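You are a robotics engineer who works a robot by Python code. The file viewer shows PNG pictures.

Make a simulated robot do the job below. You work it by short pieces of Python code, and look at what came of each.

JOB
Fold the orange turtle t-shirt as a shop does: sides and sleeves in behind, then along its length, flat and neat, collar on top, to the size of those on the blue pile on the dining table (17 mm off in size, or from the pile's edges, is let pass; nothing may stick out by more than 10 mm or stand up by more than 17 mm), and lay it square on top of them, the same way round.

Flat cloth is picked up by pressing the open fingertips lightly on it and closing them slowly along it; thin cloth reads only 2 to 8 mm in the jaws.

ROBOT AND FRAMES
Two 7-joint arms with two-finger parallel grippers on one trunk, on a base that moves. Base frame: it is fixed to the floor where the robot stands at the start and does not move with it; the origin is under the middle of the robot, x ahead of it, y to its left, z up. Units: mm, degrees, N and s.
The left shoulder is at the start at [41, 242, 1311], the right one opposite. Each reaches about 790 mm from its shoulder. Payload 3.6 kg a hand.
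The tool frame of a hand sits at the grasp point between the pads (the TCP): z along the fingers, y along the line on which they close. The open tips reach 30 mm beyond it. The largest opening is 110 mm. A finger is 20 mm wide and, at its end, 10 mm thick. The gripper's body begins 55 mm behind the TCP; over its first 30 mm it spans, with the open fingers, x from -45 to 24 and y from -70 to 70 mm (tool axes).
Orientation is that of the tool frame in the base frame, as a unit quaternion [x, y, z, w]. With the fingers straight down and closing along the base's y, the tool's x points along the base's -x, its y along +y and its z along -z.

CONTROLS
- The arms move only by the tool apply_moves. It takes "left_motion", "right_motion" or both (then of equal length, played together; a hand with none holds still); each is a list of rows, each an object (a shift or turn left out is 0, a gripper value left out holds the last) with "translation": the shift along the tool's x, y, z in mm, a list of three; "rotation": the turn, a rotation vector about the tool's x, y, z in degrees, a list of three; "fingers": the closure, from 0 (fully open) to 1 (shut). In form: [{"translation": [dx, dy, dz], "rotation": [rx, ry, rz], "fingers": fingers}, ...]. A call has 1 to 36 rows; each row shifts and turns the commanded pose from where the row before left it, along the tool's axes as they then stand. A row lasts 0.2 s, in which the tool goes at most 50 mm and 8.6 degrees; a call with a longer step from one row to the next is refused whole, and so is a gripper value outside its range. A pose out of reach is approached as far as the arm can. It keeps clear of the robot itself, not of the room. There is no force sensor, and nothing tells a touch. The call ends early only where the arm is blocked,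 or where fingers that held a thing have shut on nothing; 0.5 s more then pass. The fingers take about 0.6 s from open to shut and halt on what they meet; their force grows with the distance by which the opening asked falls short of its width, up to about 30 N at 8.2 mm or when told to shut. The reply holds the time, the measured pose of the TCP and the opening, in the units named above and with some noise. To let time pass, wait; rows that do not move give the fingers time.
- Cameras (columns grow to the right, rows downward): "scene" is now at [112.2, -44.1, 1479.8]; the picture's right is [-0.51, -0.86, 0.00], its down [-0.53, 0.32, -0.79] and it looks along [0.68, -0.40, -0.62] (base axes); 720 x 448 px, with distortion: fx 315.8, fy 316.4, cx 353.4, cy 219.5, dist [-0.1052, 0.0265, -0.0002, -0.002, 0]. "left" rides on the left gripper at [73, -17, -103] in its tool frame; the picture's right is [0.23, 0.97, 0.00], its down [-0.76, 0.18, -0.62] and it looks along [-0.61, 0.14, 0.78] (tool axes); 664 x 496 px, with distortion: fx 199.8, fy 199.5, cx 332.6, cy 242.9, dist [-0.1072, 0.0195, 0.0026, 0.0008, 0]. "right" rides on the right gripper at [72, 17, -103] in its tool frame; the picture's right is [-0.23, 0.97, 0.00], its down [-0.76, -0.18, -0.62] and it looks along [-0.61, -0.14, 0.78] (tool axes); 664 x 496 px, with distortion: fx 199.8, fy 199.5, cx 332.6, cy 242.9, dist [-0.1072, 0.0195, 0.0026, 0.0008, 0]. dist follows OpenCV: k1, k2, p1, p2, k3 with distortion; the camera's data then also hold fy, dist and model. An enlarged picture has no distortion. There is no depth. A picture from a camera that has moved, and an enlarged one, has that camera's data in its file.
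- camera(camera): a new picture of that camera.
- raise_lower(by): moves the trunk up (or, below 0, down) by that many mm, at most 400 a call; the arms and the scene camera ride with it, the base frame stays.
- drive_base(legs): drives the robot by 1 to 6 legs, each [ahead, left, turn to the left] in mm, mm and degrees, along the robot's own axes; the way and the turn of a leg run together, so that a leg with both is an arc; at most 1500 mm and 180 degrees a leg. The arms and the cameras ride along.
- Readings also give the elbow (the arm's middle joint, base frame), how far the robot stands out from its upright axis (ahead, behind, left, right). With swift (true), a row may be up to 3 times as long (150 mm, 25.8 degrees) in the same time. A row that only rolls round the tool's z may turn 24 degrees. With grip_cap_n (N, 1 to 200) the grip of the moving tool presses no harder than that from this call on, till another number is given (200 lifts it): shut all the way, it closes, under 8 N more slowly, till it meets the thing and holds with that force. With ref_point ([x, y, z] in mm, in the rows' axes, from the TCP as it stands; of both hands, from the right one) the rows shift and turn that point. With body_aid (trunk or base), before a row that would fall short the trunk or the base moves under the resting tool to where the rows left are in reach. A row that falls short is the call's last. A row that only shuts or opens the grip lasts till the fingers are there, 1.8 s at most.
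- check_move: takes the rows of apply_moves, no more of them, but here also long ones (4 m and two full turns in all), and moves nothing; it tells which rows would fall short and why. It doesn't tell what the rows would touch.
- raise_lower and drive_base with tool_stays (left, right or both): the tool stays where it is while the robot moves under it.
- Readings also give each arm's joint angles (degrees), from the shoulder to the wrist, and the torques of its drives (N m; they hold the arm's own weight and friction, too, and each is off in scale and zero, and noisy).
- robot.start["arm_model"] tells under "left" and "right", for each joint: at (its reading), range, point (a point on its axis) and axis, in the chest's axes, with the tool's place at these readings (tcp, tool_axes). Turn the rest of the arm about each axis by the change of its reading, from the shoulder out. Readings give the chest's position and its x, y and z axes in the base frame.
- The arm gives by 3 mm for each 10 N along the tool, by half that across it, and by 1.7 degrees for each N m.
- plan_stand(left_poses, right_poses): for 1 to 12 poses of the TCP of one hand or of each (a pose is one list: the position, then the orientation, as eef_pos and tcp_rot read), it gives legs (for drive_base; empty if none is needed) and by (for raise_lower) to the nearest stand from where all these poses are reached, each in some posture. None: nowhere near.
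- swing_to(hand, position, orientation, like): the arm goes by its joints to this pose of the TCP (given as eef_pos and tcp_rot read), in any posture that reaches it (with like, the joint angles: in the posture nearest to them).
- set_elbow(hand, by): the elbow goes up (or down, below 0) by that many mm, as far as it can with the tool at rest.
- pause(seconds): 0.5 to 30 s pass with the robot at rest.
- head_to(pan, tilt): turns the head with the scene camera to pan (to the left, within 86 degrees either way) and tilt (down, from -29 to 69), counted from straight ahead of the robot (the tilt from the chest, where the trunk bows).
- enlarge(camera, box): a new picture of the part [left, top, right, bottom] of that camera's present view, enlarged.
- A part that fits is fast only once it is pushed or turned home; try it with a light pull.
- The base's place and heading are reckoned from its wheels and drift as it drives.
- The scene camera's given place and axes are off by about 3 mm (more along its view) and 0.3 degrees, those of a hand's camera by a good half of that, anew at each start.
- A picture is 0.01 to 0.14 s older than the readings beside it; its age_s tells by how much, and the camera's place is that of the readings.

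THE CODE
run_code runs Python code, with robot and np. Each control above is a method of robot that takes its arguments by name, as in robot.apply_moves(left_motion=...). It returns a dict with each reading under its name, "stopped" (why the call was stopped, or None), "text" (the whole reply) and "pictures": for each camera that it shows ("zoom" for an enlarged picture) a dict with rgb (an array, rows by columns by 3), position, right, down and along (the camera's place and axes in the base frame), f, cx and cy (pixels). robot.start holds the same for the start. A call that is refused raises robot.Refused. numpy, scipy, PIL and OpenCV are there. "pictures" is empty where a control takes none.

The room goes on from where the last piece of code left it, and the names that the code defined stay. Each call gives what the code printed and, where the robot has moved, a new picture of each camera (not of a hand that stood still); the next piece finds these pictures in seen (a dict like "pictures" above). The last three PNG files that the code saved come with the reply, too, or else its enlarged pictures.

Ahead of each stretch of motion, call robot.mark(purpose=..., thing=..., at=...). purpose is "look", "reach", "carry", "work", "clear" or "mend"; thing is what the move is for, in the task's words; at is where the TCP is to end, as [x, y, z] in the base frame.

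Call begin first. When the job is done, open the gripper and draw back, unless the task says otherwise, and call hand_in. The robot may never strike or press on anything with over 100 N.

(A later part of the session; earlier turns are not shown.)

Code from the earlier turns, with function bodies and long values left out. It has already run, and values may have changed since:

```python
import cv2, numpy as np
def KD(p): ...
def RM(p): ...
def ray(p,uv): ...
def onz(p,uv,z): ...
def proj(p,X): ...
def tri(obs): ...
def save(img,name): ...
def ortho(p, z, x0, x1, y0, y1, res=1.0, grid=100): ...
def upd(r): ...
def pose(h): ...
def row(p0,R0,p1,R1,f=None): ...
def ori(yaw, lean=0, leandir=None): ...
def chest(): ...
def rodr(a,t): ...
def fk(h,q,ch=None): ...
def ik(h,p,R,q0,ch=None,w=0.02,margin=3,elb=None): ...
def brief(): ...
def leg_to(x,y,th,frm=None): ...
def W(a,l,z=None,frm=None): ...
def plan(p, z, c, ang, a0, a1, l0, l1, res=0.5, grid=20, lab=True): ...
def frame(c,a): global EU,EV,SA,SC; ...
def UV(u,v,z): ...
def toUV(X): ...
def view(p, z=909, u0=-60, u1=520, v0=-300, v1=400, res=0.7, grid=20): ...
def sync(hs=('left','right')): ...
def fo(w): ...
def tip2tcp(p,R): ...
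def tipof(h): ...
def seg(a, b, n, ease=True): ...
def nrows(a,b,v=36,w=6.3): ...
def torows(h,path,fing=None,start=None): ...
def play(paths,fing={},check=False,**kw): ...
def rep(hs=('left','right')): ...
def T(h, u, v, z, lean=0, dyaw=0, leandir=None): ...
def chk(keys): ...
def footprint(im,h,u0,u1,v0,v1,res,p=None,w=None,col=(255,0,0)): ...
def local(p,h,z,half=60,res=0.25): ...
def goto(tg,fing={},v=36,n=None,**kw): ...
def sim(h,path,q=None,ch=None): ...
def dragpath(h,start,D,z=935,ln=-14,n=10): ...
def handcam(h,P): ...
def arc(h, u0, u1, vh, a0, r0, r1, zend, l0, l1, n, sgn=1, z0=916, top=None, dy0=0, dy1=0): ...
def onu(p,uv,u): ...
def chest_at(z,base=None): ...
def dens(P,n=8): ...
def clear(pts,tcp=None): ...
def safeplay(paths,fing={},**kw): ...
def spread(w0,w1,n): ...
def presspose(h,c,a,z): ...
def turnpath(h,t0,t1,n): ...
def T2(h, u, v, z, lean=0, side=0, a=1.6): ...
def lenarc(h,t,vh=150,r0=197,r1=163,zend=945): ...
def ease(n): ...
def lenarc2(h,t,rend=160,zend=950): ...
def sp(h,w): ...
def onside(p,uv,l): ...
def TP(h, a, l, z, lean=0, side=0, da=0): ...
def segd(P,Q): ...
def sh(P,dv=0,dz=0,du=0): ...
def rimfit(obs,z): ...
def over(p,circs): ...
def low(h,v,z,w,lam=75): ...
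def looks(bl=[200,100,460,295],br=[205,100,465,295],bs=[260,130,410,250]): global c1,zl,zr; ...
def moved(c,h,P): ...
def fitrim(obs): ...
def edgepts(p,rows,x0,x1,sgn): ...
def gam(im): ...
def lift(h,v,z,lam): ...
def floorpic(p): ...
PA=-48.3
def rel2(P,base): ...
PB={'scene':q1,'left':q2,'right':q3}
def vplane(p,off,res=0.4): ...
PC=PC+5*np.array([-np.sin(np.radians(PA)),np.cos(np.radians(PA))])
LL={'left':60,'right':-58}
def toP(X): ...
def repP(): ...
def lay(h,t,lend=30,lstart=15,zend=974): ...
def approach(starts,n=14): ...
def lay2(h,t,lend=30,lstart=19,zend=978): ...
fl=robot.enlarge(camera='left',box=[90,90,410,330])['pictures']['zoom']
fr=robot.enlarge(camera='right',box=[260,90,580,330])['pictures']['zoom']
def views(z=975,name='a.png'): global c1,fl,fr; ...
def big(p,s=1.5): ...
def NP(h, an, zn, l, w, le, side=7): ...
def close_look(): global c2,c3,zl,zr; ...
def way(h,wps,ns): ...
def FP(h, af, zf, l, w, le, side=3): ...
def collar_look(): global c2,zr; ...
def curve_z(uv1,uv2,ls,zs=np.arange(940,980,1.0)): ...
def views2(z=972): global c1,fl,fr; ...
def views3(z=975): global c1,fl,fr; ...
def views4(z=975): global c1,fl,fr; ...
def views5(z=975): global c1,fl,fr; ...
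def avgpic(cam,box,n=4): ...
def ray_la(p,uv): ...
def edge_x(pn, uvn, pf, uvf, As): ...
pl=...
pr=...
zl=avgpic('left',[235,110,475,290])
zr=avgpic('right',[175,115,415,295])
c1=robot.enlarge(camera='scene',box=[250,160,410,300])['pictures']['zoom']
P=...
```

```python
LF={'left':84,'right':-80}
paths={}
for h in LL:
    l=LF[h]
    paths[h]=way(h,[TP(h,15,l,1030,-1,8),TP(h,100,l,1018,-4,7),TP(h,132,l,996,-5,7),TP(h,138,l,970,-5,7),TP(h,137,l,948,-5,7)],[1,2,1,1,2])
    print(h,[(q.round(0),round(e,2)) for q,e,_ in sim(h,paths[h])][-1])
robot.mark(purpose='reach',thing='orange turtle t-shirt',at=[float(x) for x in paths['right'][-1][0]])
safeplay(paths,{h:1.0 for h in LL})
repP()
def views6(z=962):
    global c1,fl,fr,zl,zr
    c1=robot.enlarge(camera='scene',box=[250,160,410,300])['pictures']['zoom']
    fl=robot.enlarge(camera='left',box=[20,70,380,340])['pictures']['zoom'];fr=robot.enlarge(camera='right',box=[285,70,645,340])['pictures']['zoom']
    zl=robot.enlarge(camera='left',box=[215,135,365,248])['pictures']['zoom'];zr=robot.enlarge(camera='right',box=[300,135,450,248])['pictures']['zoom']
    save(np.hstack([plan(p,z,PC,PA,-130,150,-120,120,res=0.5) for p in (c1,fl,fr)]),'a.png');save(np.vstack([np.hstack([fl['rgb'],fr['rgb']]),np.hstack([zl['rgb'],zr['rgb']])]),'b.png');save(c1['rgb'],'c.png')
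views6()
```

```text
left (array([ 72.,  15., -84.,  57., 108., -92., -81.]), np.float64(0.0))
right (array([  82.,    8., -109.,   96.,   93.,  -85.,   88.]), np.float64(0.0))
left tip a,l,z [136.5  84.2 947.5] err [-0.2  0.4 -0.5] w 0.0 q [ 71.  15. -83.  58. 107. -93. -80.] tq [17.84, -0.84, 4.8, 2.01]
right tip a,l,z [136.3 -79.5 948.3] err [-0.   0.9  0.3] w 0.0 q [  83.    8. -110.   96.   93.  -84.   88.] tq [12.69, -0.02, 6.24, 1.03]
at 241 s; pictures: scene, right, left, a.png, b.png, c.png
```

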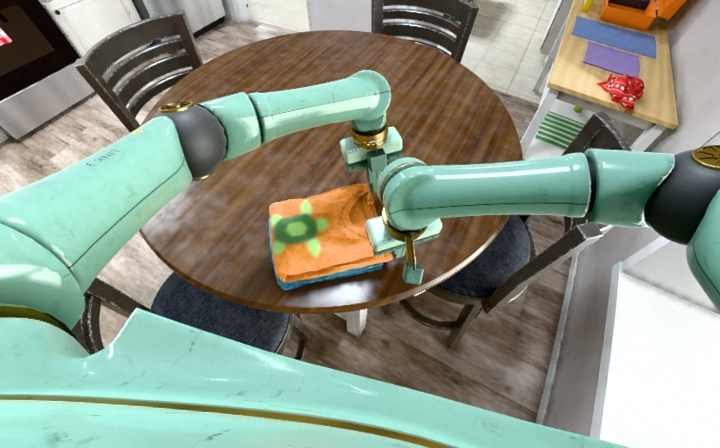

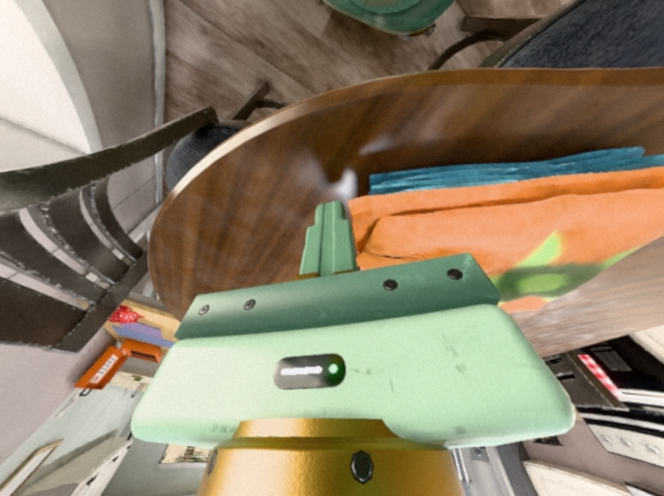

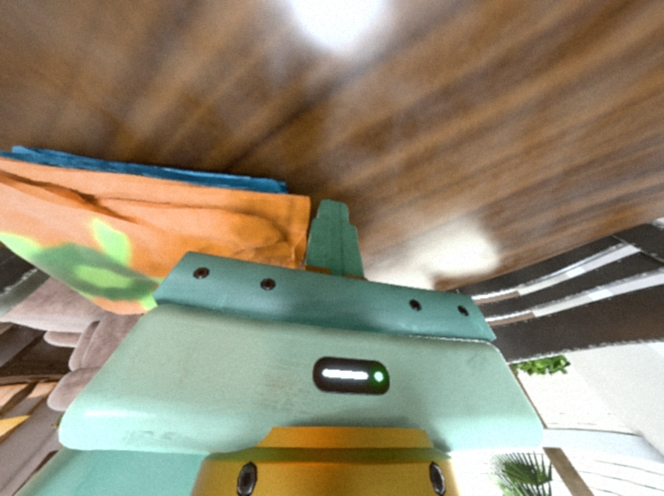

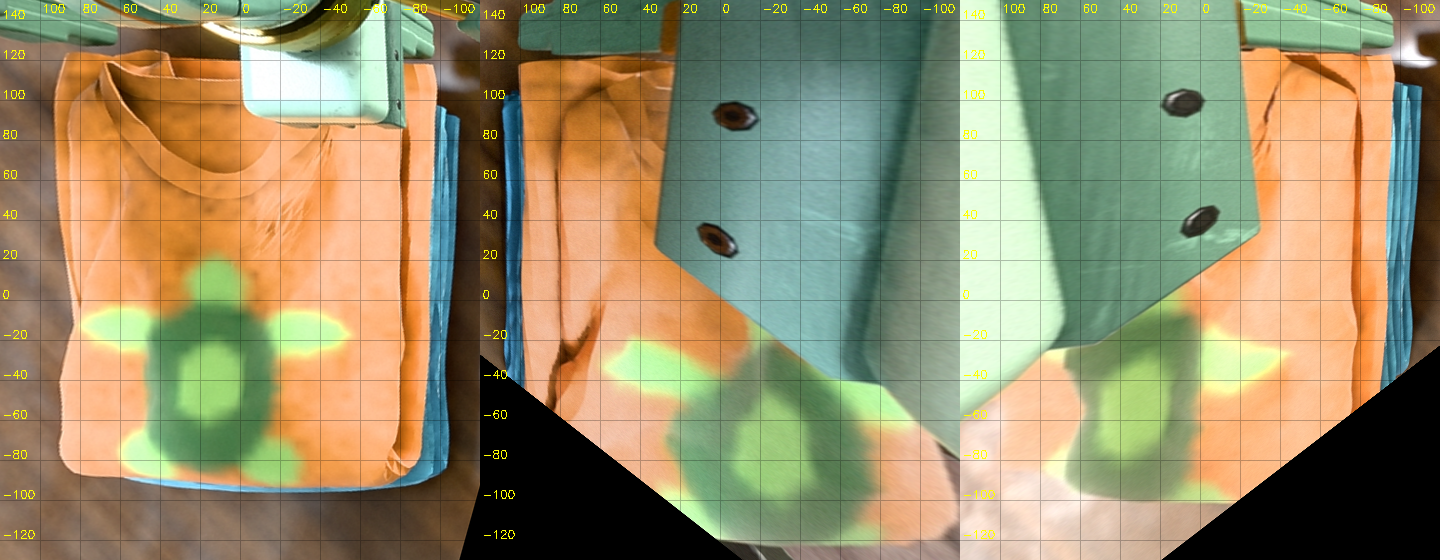

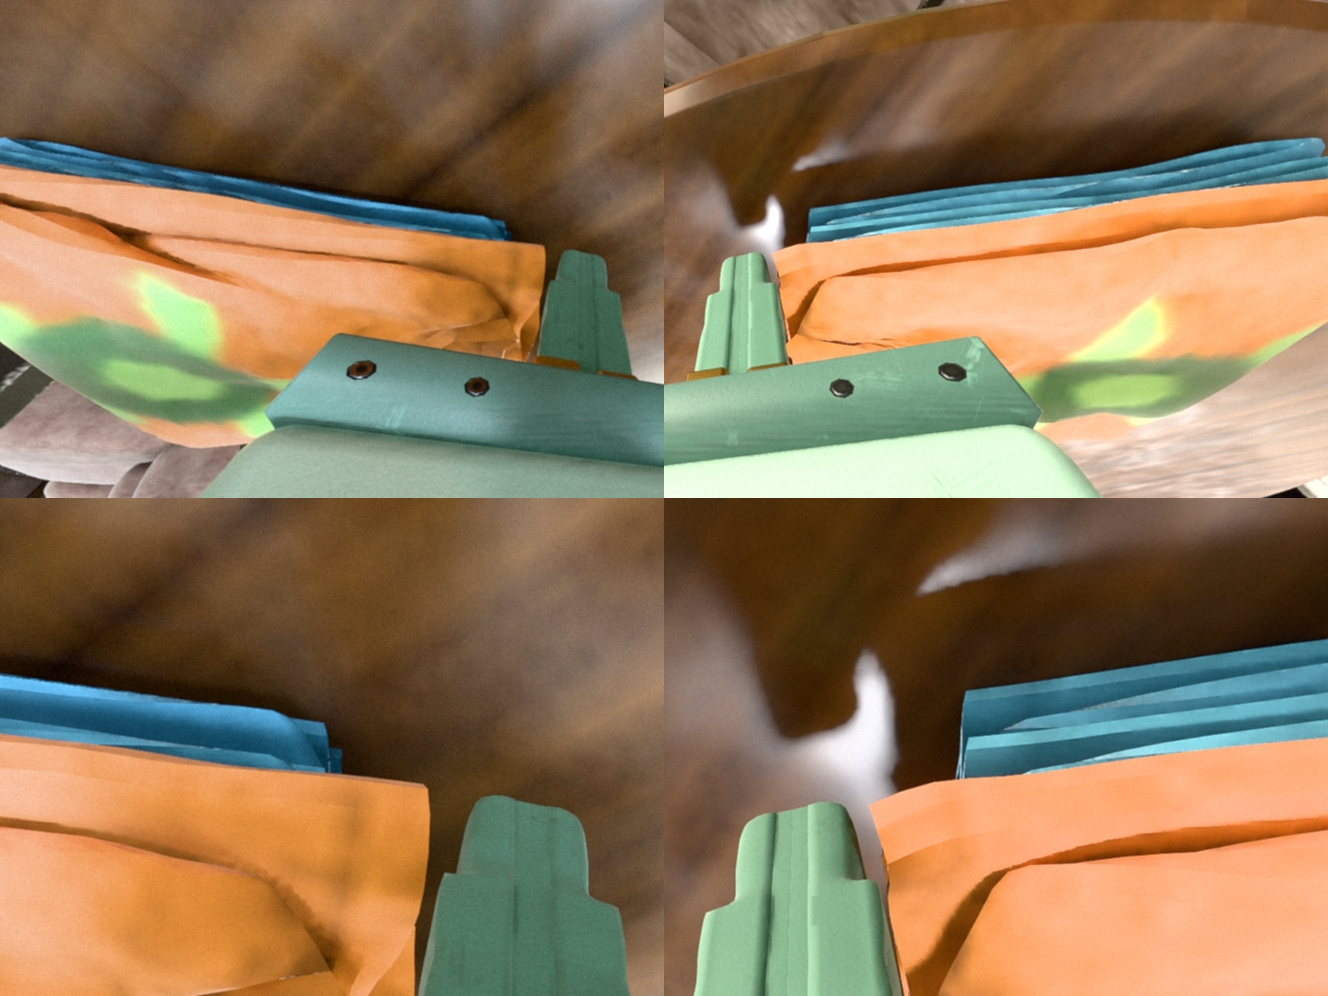

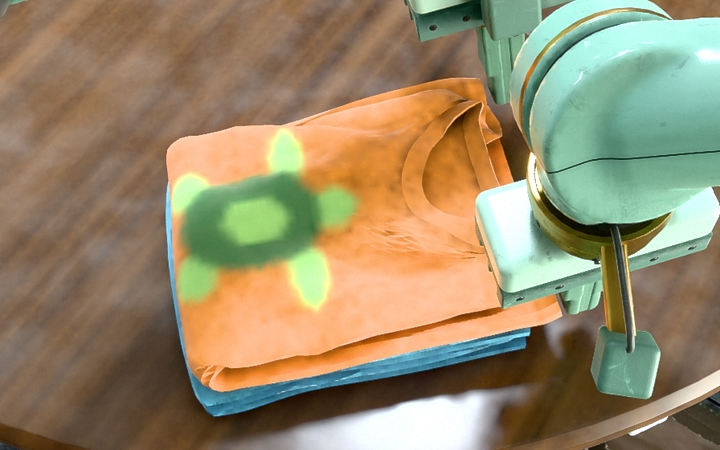

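```python
c1o=c1
paths={'left':[TP('left',a,l,948,-5,7) for a,l in ((134,86),(131,87),(129,87),(127,87),(125,87),(123,87))],
       'right':[TP('right',a,l,948,-5,7) for a,l in ((135.5,-81),(134,-81.5),(132,-81.5),(130,-81.5),(128,-81.5),(126,-81.5))]}
robot.mark(purpose='work',thing='orange turtle t-shirt',at=[float(x) for x in paths['right'][-1][0]])
safeplay(paths)
repP();views6()
```

```text
left tip a,l,z [122.1  87.4 948.1] err [-0.4  0.9  0.1] w 0.0 q [ 71.  18. -82.  61. 107. -93. -80.] tq [18.08, -1.79, 4.86, 1.46]
right tip a,l,z [125.5 -81.1 947.6] err [ 0.   0.7 -0.4] w 0.0 q [  83.    6. -110.   96.   93.  -85.   90.] tq [11.95, -0.88, 6.28, 0.74]
at 242 s; pictures: scene, right, left, a.png, b.png, c.png
```

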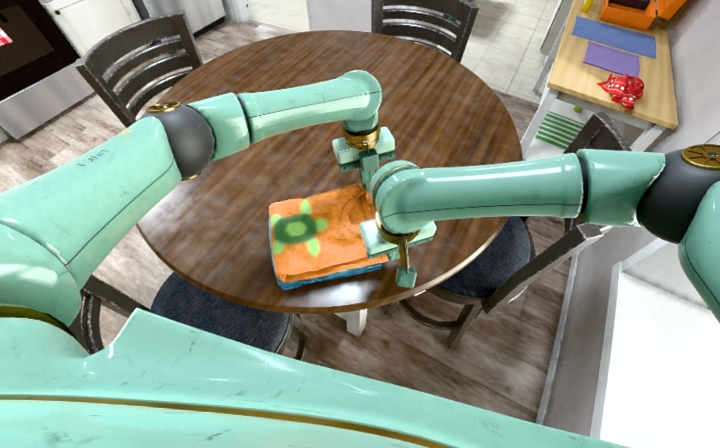

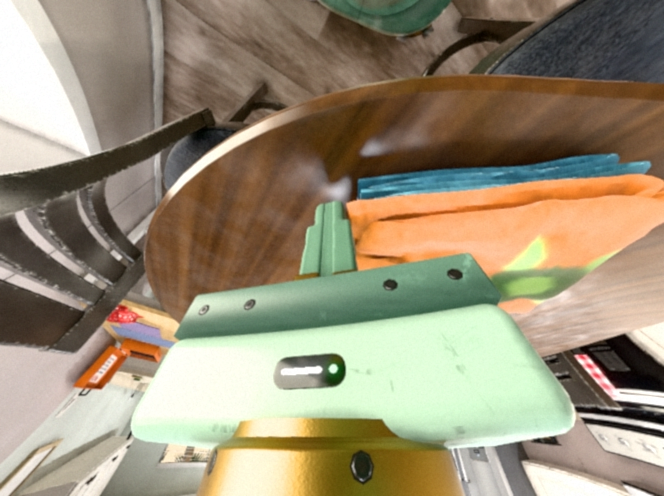

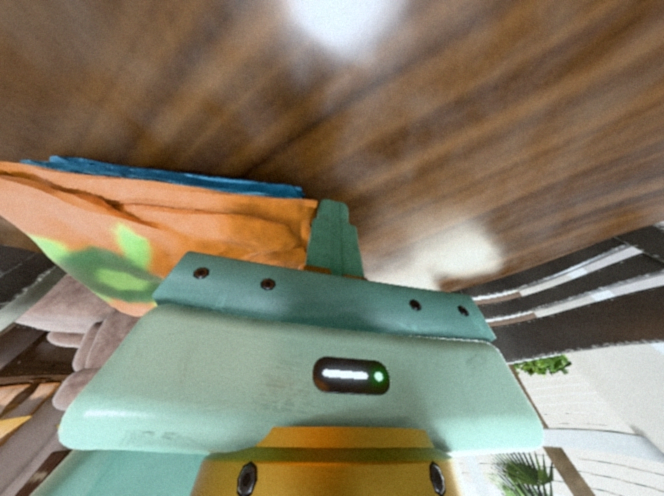

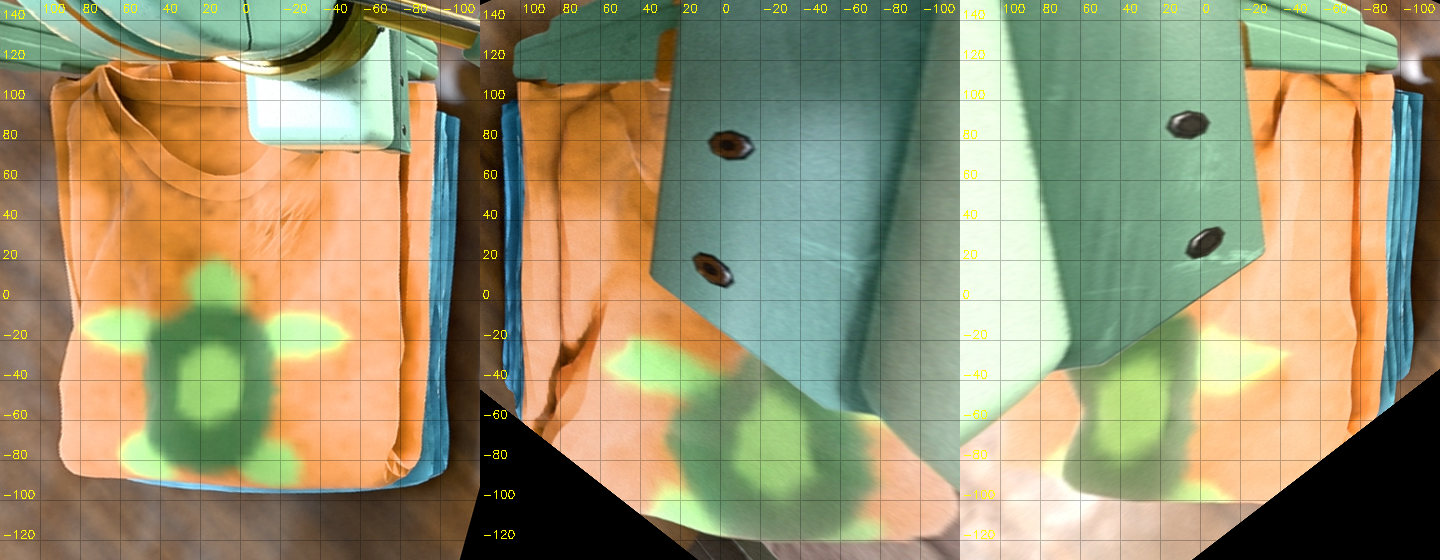

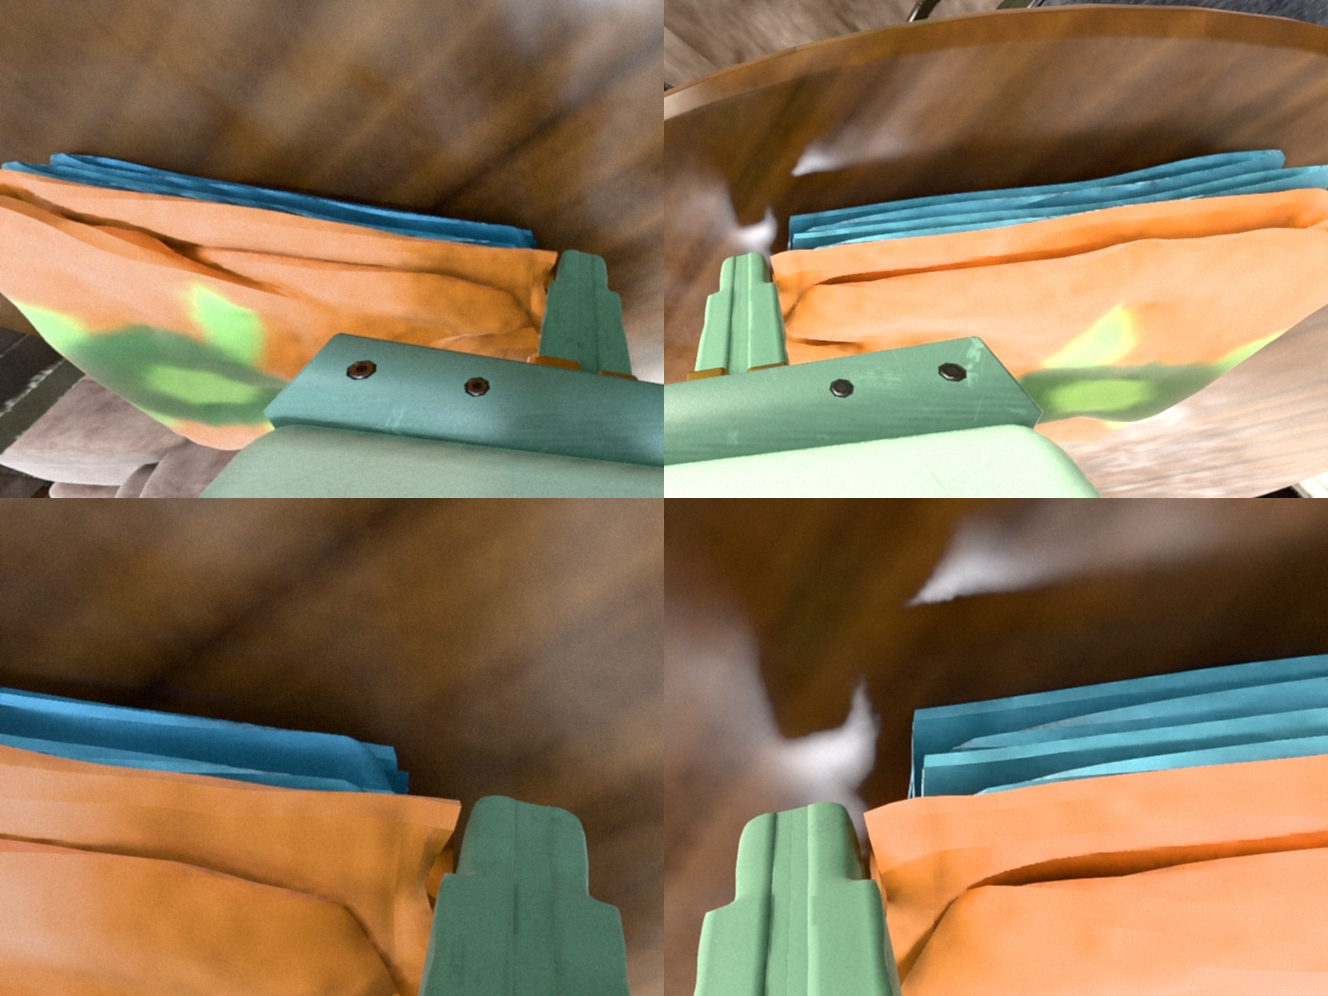

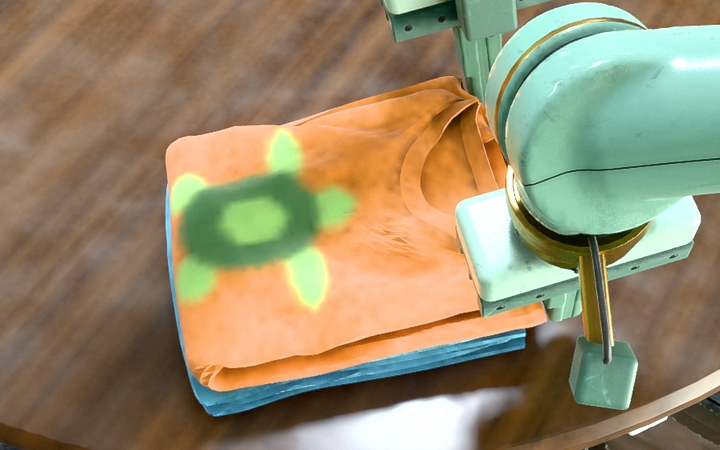

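```python
paths={'left':[TP('left',a,86.5,948.5,-5,7) for a in (121,119,117.5,116.5)],
       'right':[TP('right',a,-82,948.5,-5,7) for a in (124,122,120.5,119.5)]}
safeplay(paths)
repP();views6()
```

```text
left tip a,l,z [116.6  87.1 948.2] err [ 0.5  0.2 -0.3] w 0.0 q [ 72.  19. -84.  63. 108. -92. -80.] tq [17.4, -0.99, 4.79, 1.87]
right tip a,l,z [119.1 -81.6 948.2] err [ 0.1  0.5 -0.3] w 0.0 q [  83.    6. -110.   95.   93.  -85.   91.] tq [12.21, -0.99, 6.36, 0.72]
at 243 s; pictures: scene, right, left, a.png, b.png, c.png
```

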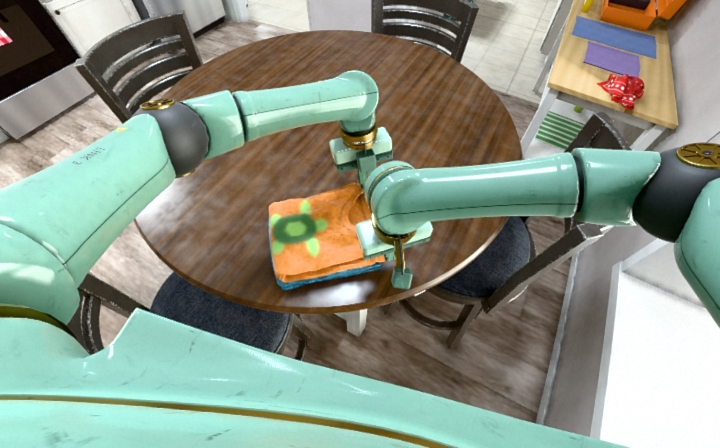

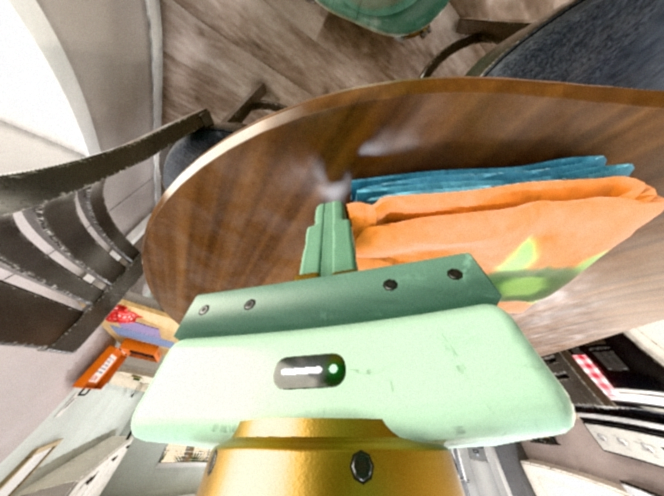

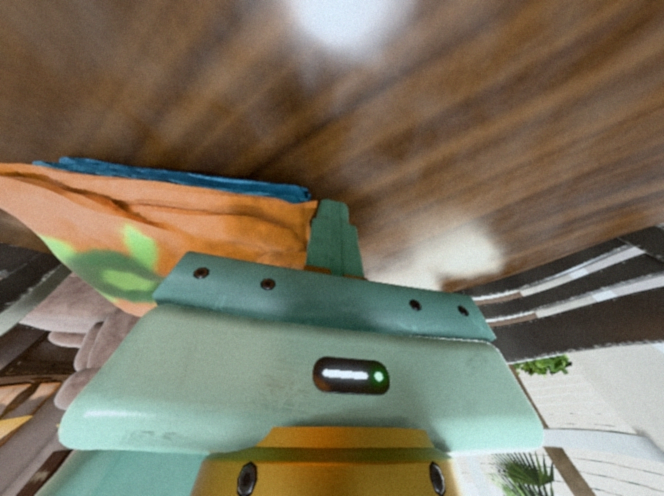

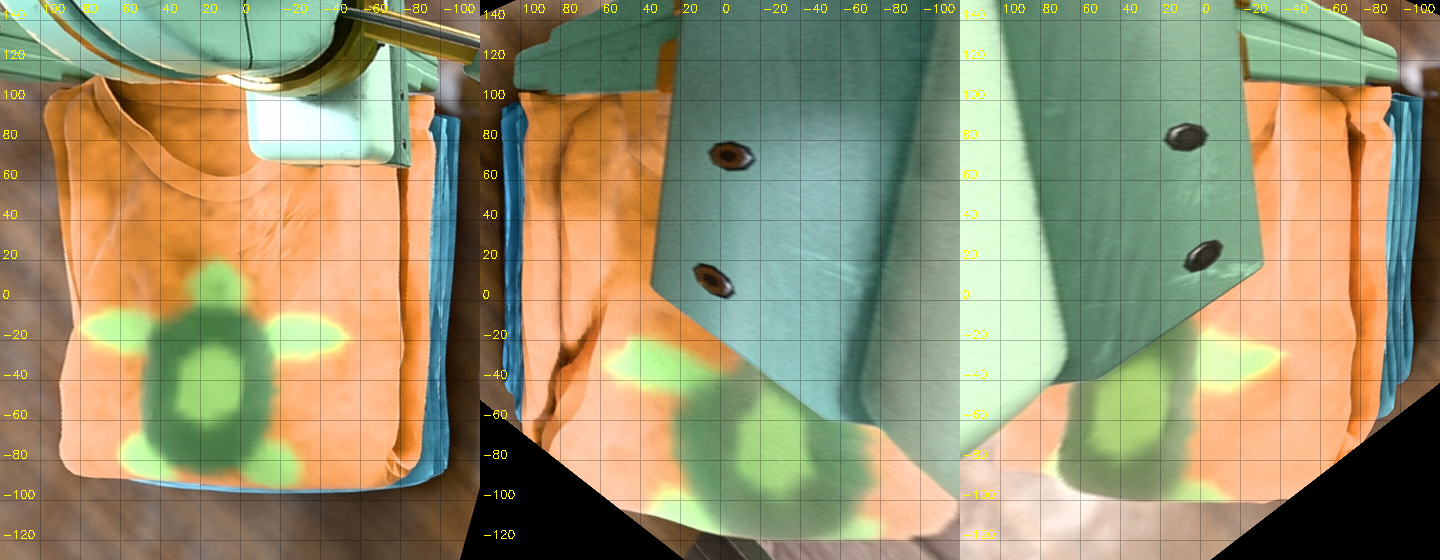

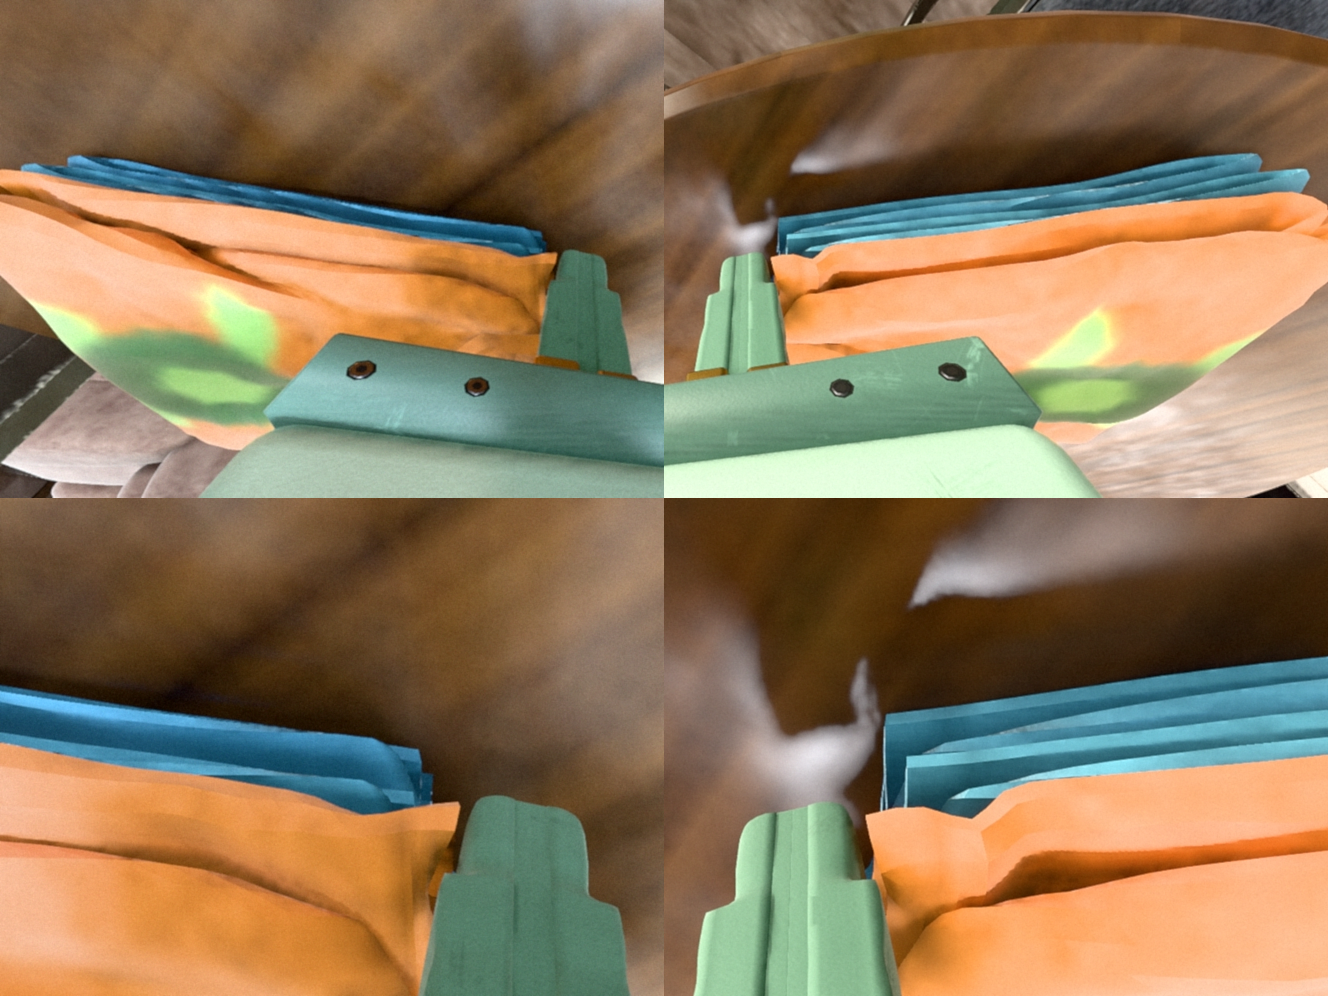

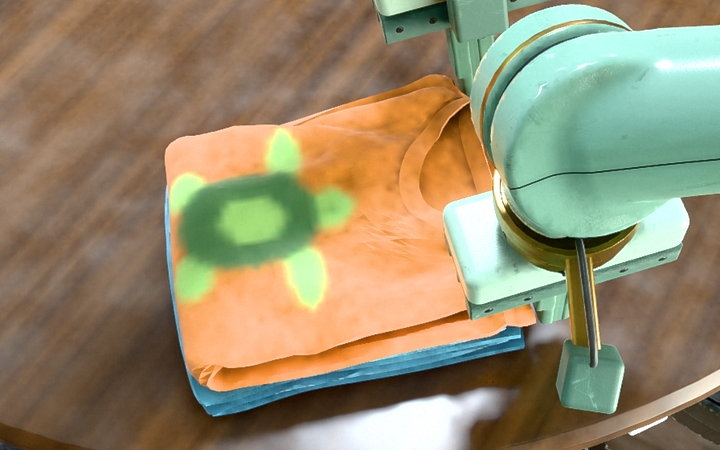

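```python
paths={'left':[TP('left',a,86.5,z,-5,7) for a,z in ((121,948.5),(128,948.5),(138,952),(146,965))],
       'right':[TP('right',a,-82,z,-5,7) for a,z in ((124,948.5),(131,948.5),(141,952),(149,965))]}
robot.mark(purpose='clear',thing='orange turtle t-shirt',at=[float(x) for x in paths['right'][-1][0]])
safeplay(paths)
repP();views6()
```

```text
left tip a,l,z [145.8  86.3 965. ] err [-0.2 -0.1  0. ] w 0.0 q [ 74.  14. -83.  56. 110. -94. -80.] tq [18.56, -1.89, 4.62, 1.38]
right tip a,l,z [148.7 -82.  965. ] err [-0.1  0.2  0. ] w 0.0 q [  85.   10. -109.   98.   95.  -85.   88.] tq [12.65, -0.43, 6.52, 0.22]
at 244 s; pictures: scene, right, left, a.png, b.png, c.png
```

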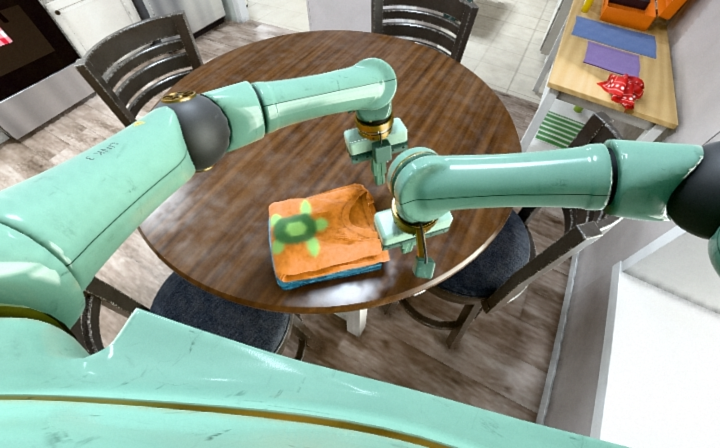

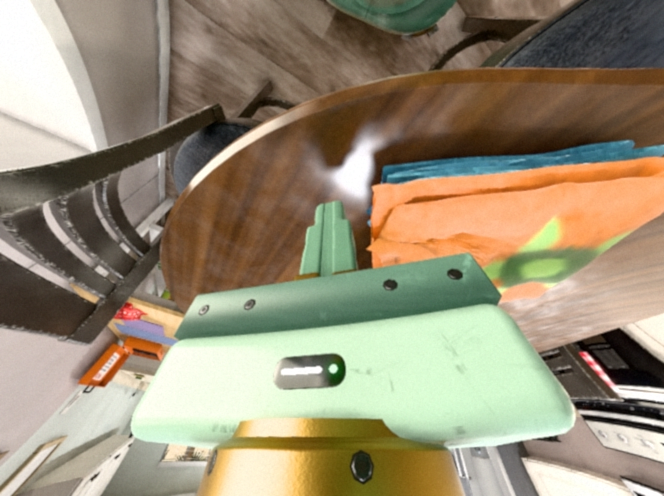

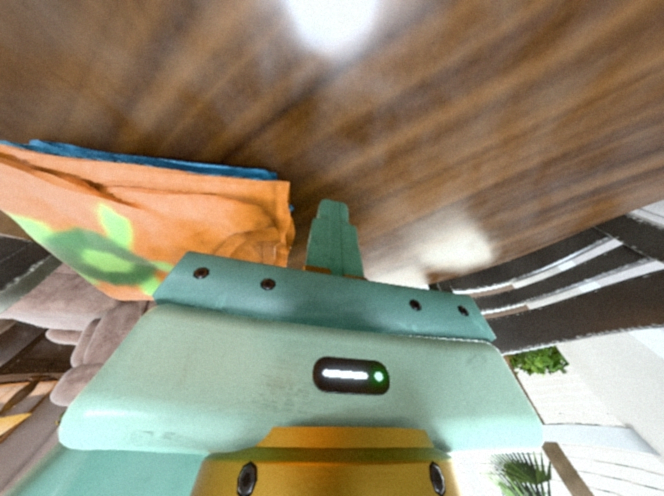

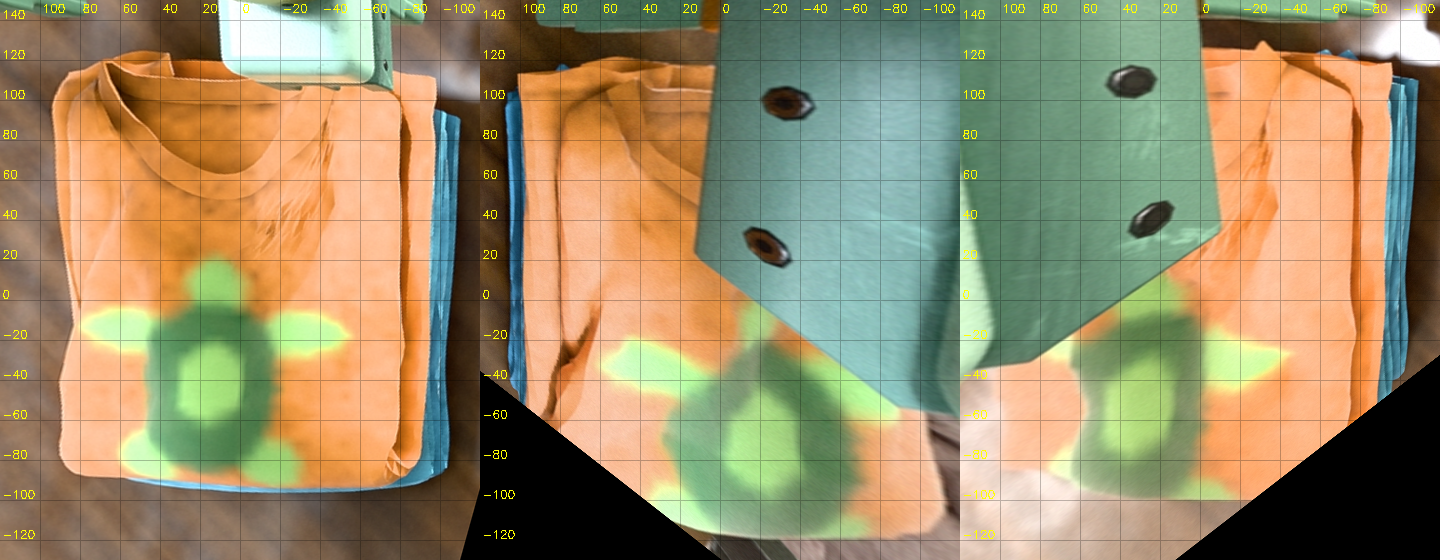

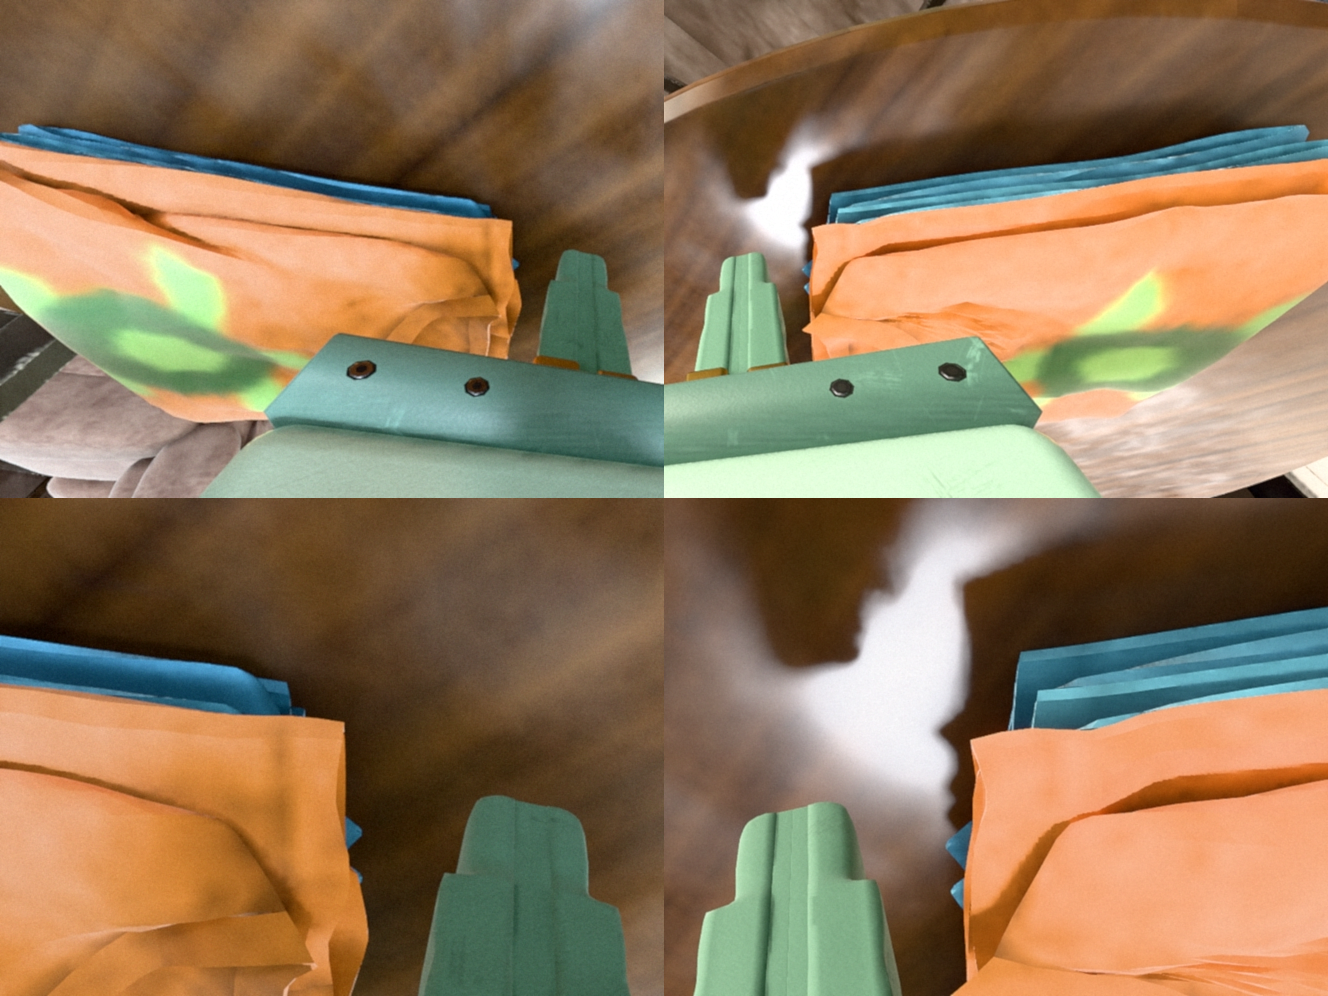

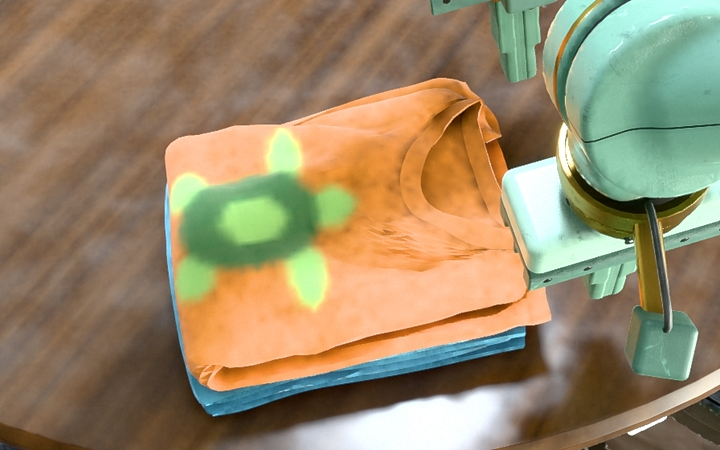

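```python
paths={'left':way('left',[TP('left',152,92,1005,-4,7),TP('left',154,118,1075,-2,7),TP('left',152,126,1095,0,7)],[1,2,1]),
       'right':way('right',[TP('right',162,-90,1003,-4,7),TP('right',210,-128,1070,-2,7),TP('right',226,-140,1090,0,7)],[1,2,1])}
robot.mark(purpose='clear',thing='orange turtle t-shirt',at=[float(x) for x in paths['right'][-1][0]])
safeplay(paths,{h:[1,0.6,0.1,0] for h in LL})
repP()
c1=avgpic('scene',[250,165,410,305]);zl=avgpic('left',[150,140,350,290]);zr=avgpic('right',[350,140,550,290])
save(np.hstack([plan(c1,975,PC,PA,-130,150,-120,120,res=0.5),plan(PB['scene'],956,PC,PA,-130,150,-120,120,res=0.5)]),'a.png')
save(np.hstack([zl['rgb'],zr['rgb']]),'b.png');save(big(c1),'c.png')
```

```text
left tip a,l,z [ 152.2  125.3 1095.6] err [-0.4 -0.5  0.6] w 110.0 q [  87.    7.  -80.   41.  125. -116.  -76.] tq [19.77, -1.53, 3.39, 1.39]
right tip a,l,z [ 225.5 -139.8 1089.5] err [-0.3  0.3 -0.5] w 109.8 q [  99.   34. -102.  119.  111.  -90.   82.] tq [12.35, -0.26, 6.11, -0.51]
at 246 s; pictures: scene, right, left, a.png, b.png, c.png
```

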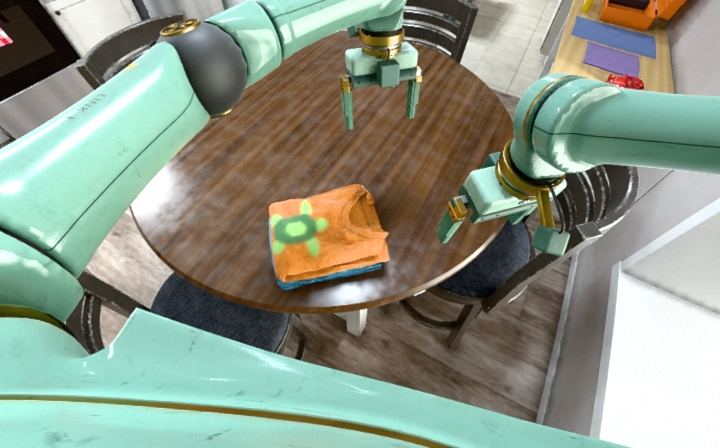

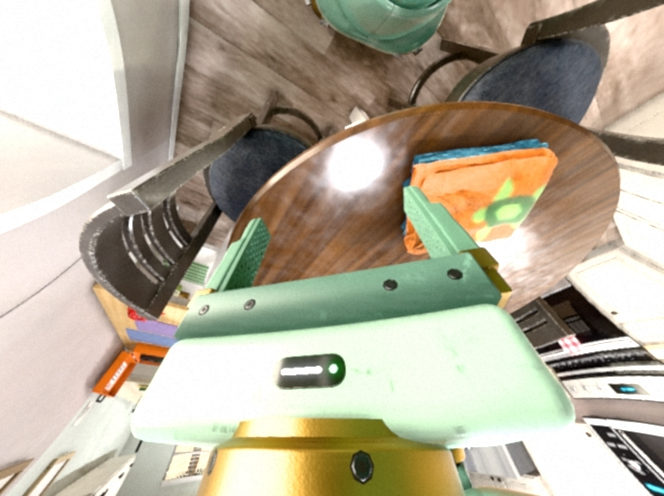

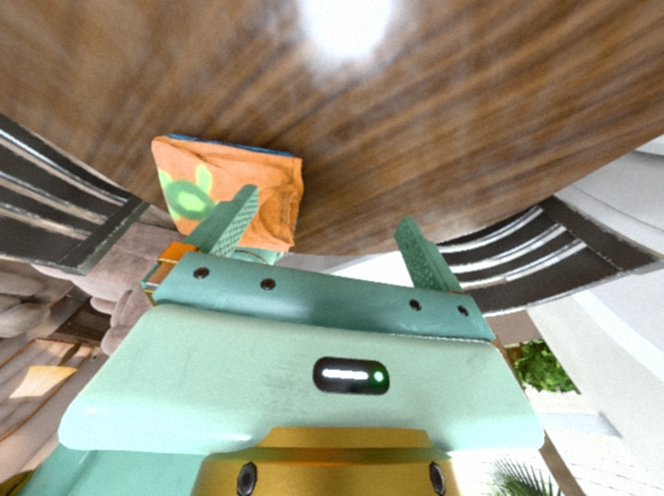

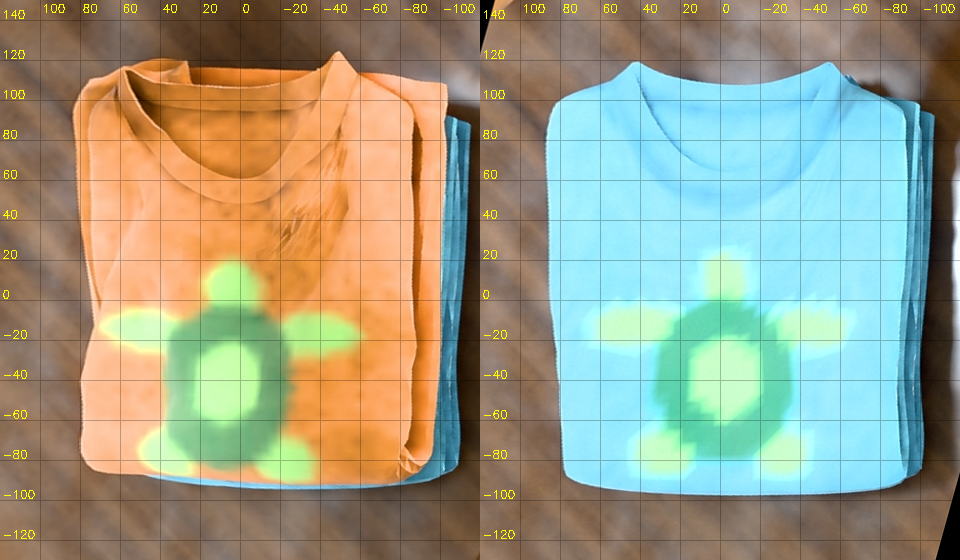

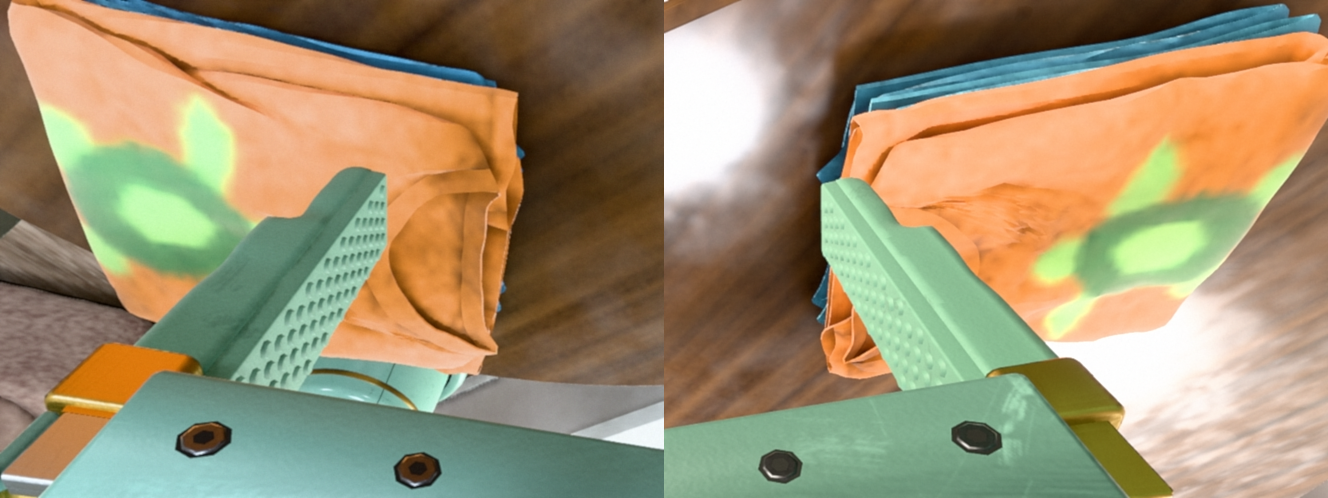

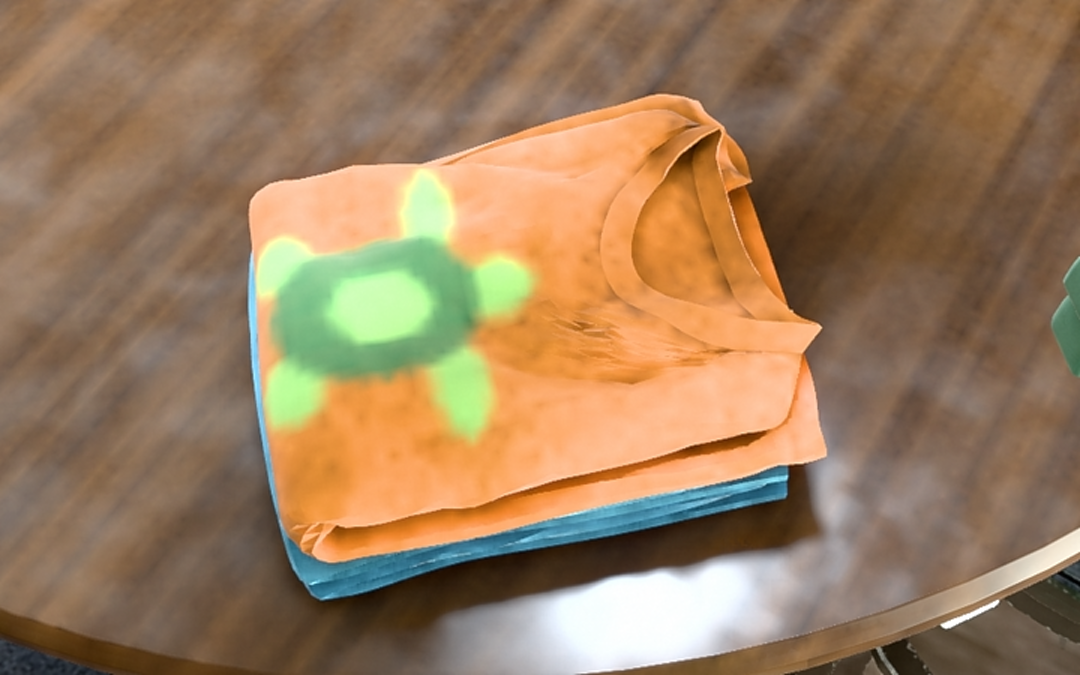

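```python
C=lambda u:np.array(u)/1.5
P={'R collar':[(zl,(497,353)),(c1,C((822,327)))],'L collar':[(zl,(497,193)),(c1,C((721,128)))],'flap corner':[(zl,(507,230)),(c1,C((751,181)))],'R hem':[(zl,(479,373)),(c1,C((827,456)))],
   'centre':[(zl,(169,215)),(zr,(495,245)),(c1,C((380,305)))],'L flip':[(zl,(195,96)),(c1,C((424,169)))],'R flip':[(zr,(505,139)),(c1,C((472,440)))],'head':[(zr,(368,262)),(c1,C((533,284)))],'R hem2':[(zr,(188,116)),(zl,(479,373))],'L hem':[(zl,(517,93)),(zr,(168,372))]}
for k,o in P.items():
    X,e=tri(o);print(k,toP(X)[0].round(1),e)
print('L shoulder',toP(onz(zl,[(467,128)],968)).round(0),'R shoulder',toP(onz(zr,[(229,147)],970)).round(0))
print('L hem corner',toP(onz(zl,[(517,93)],955)).round(0),'R hem corner',toP(onz(zr,[(188,116)],960)).round(0))
```

```text
R collar [122.2 -51.5 978.9] [1.5, 1.5]
L collar [113.1  56.2 977.3] [2.2, 2.2]
flap corner [119.1  31.  969.5] [2.2, 2.2]
R hem [110.8 -96.  959. ] [1.5, 1.5]
centre [-40.7   8.  976.5] [4.5, 4.6, 1.5]
L flip [-14.4  71.1 975.9] [3.1, 3.1]
R flip [-17.6 -56.1 970.7] [2.7, 2.7]
head [ 21.2   8.6 967.4] [2.5, 2.5]
R hem2 [115.1 -92.9 959. ] [5.9, 5.9]
L hem [116.5  95.8 953.2] [3.9, 3.9]
L shoulder [[ 94.  81. 968.]] R shoulder [[106. -79. 970.]]
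L hem corner [[113.  96. 955.]] R hem corner [[122. -93. 960.]]
at 246 s; pictures: none, as the robot has not moved
```

Request:
hand_in()

```text
Handed in.
```

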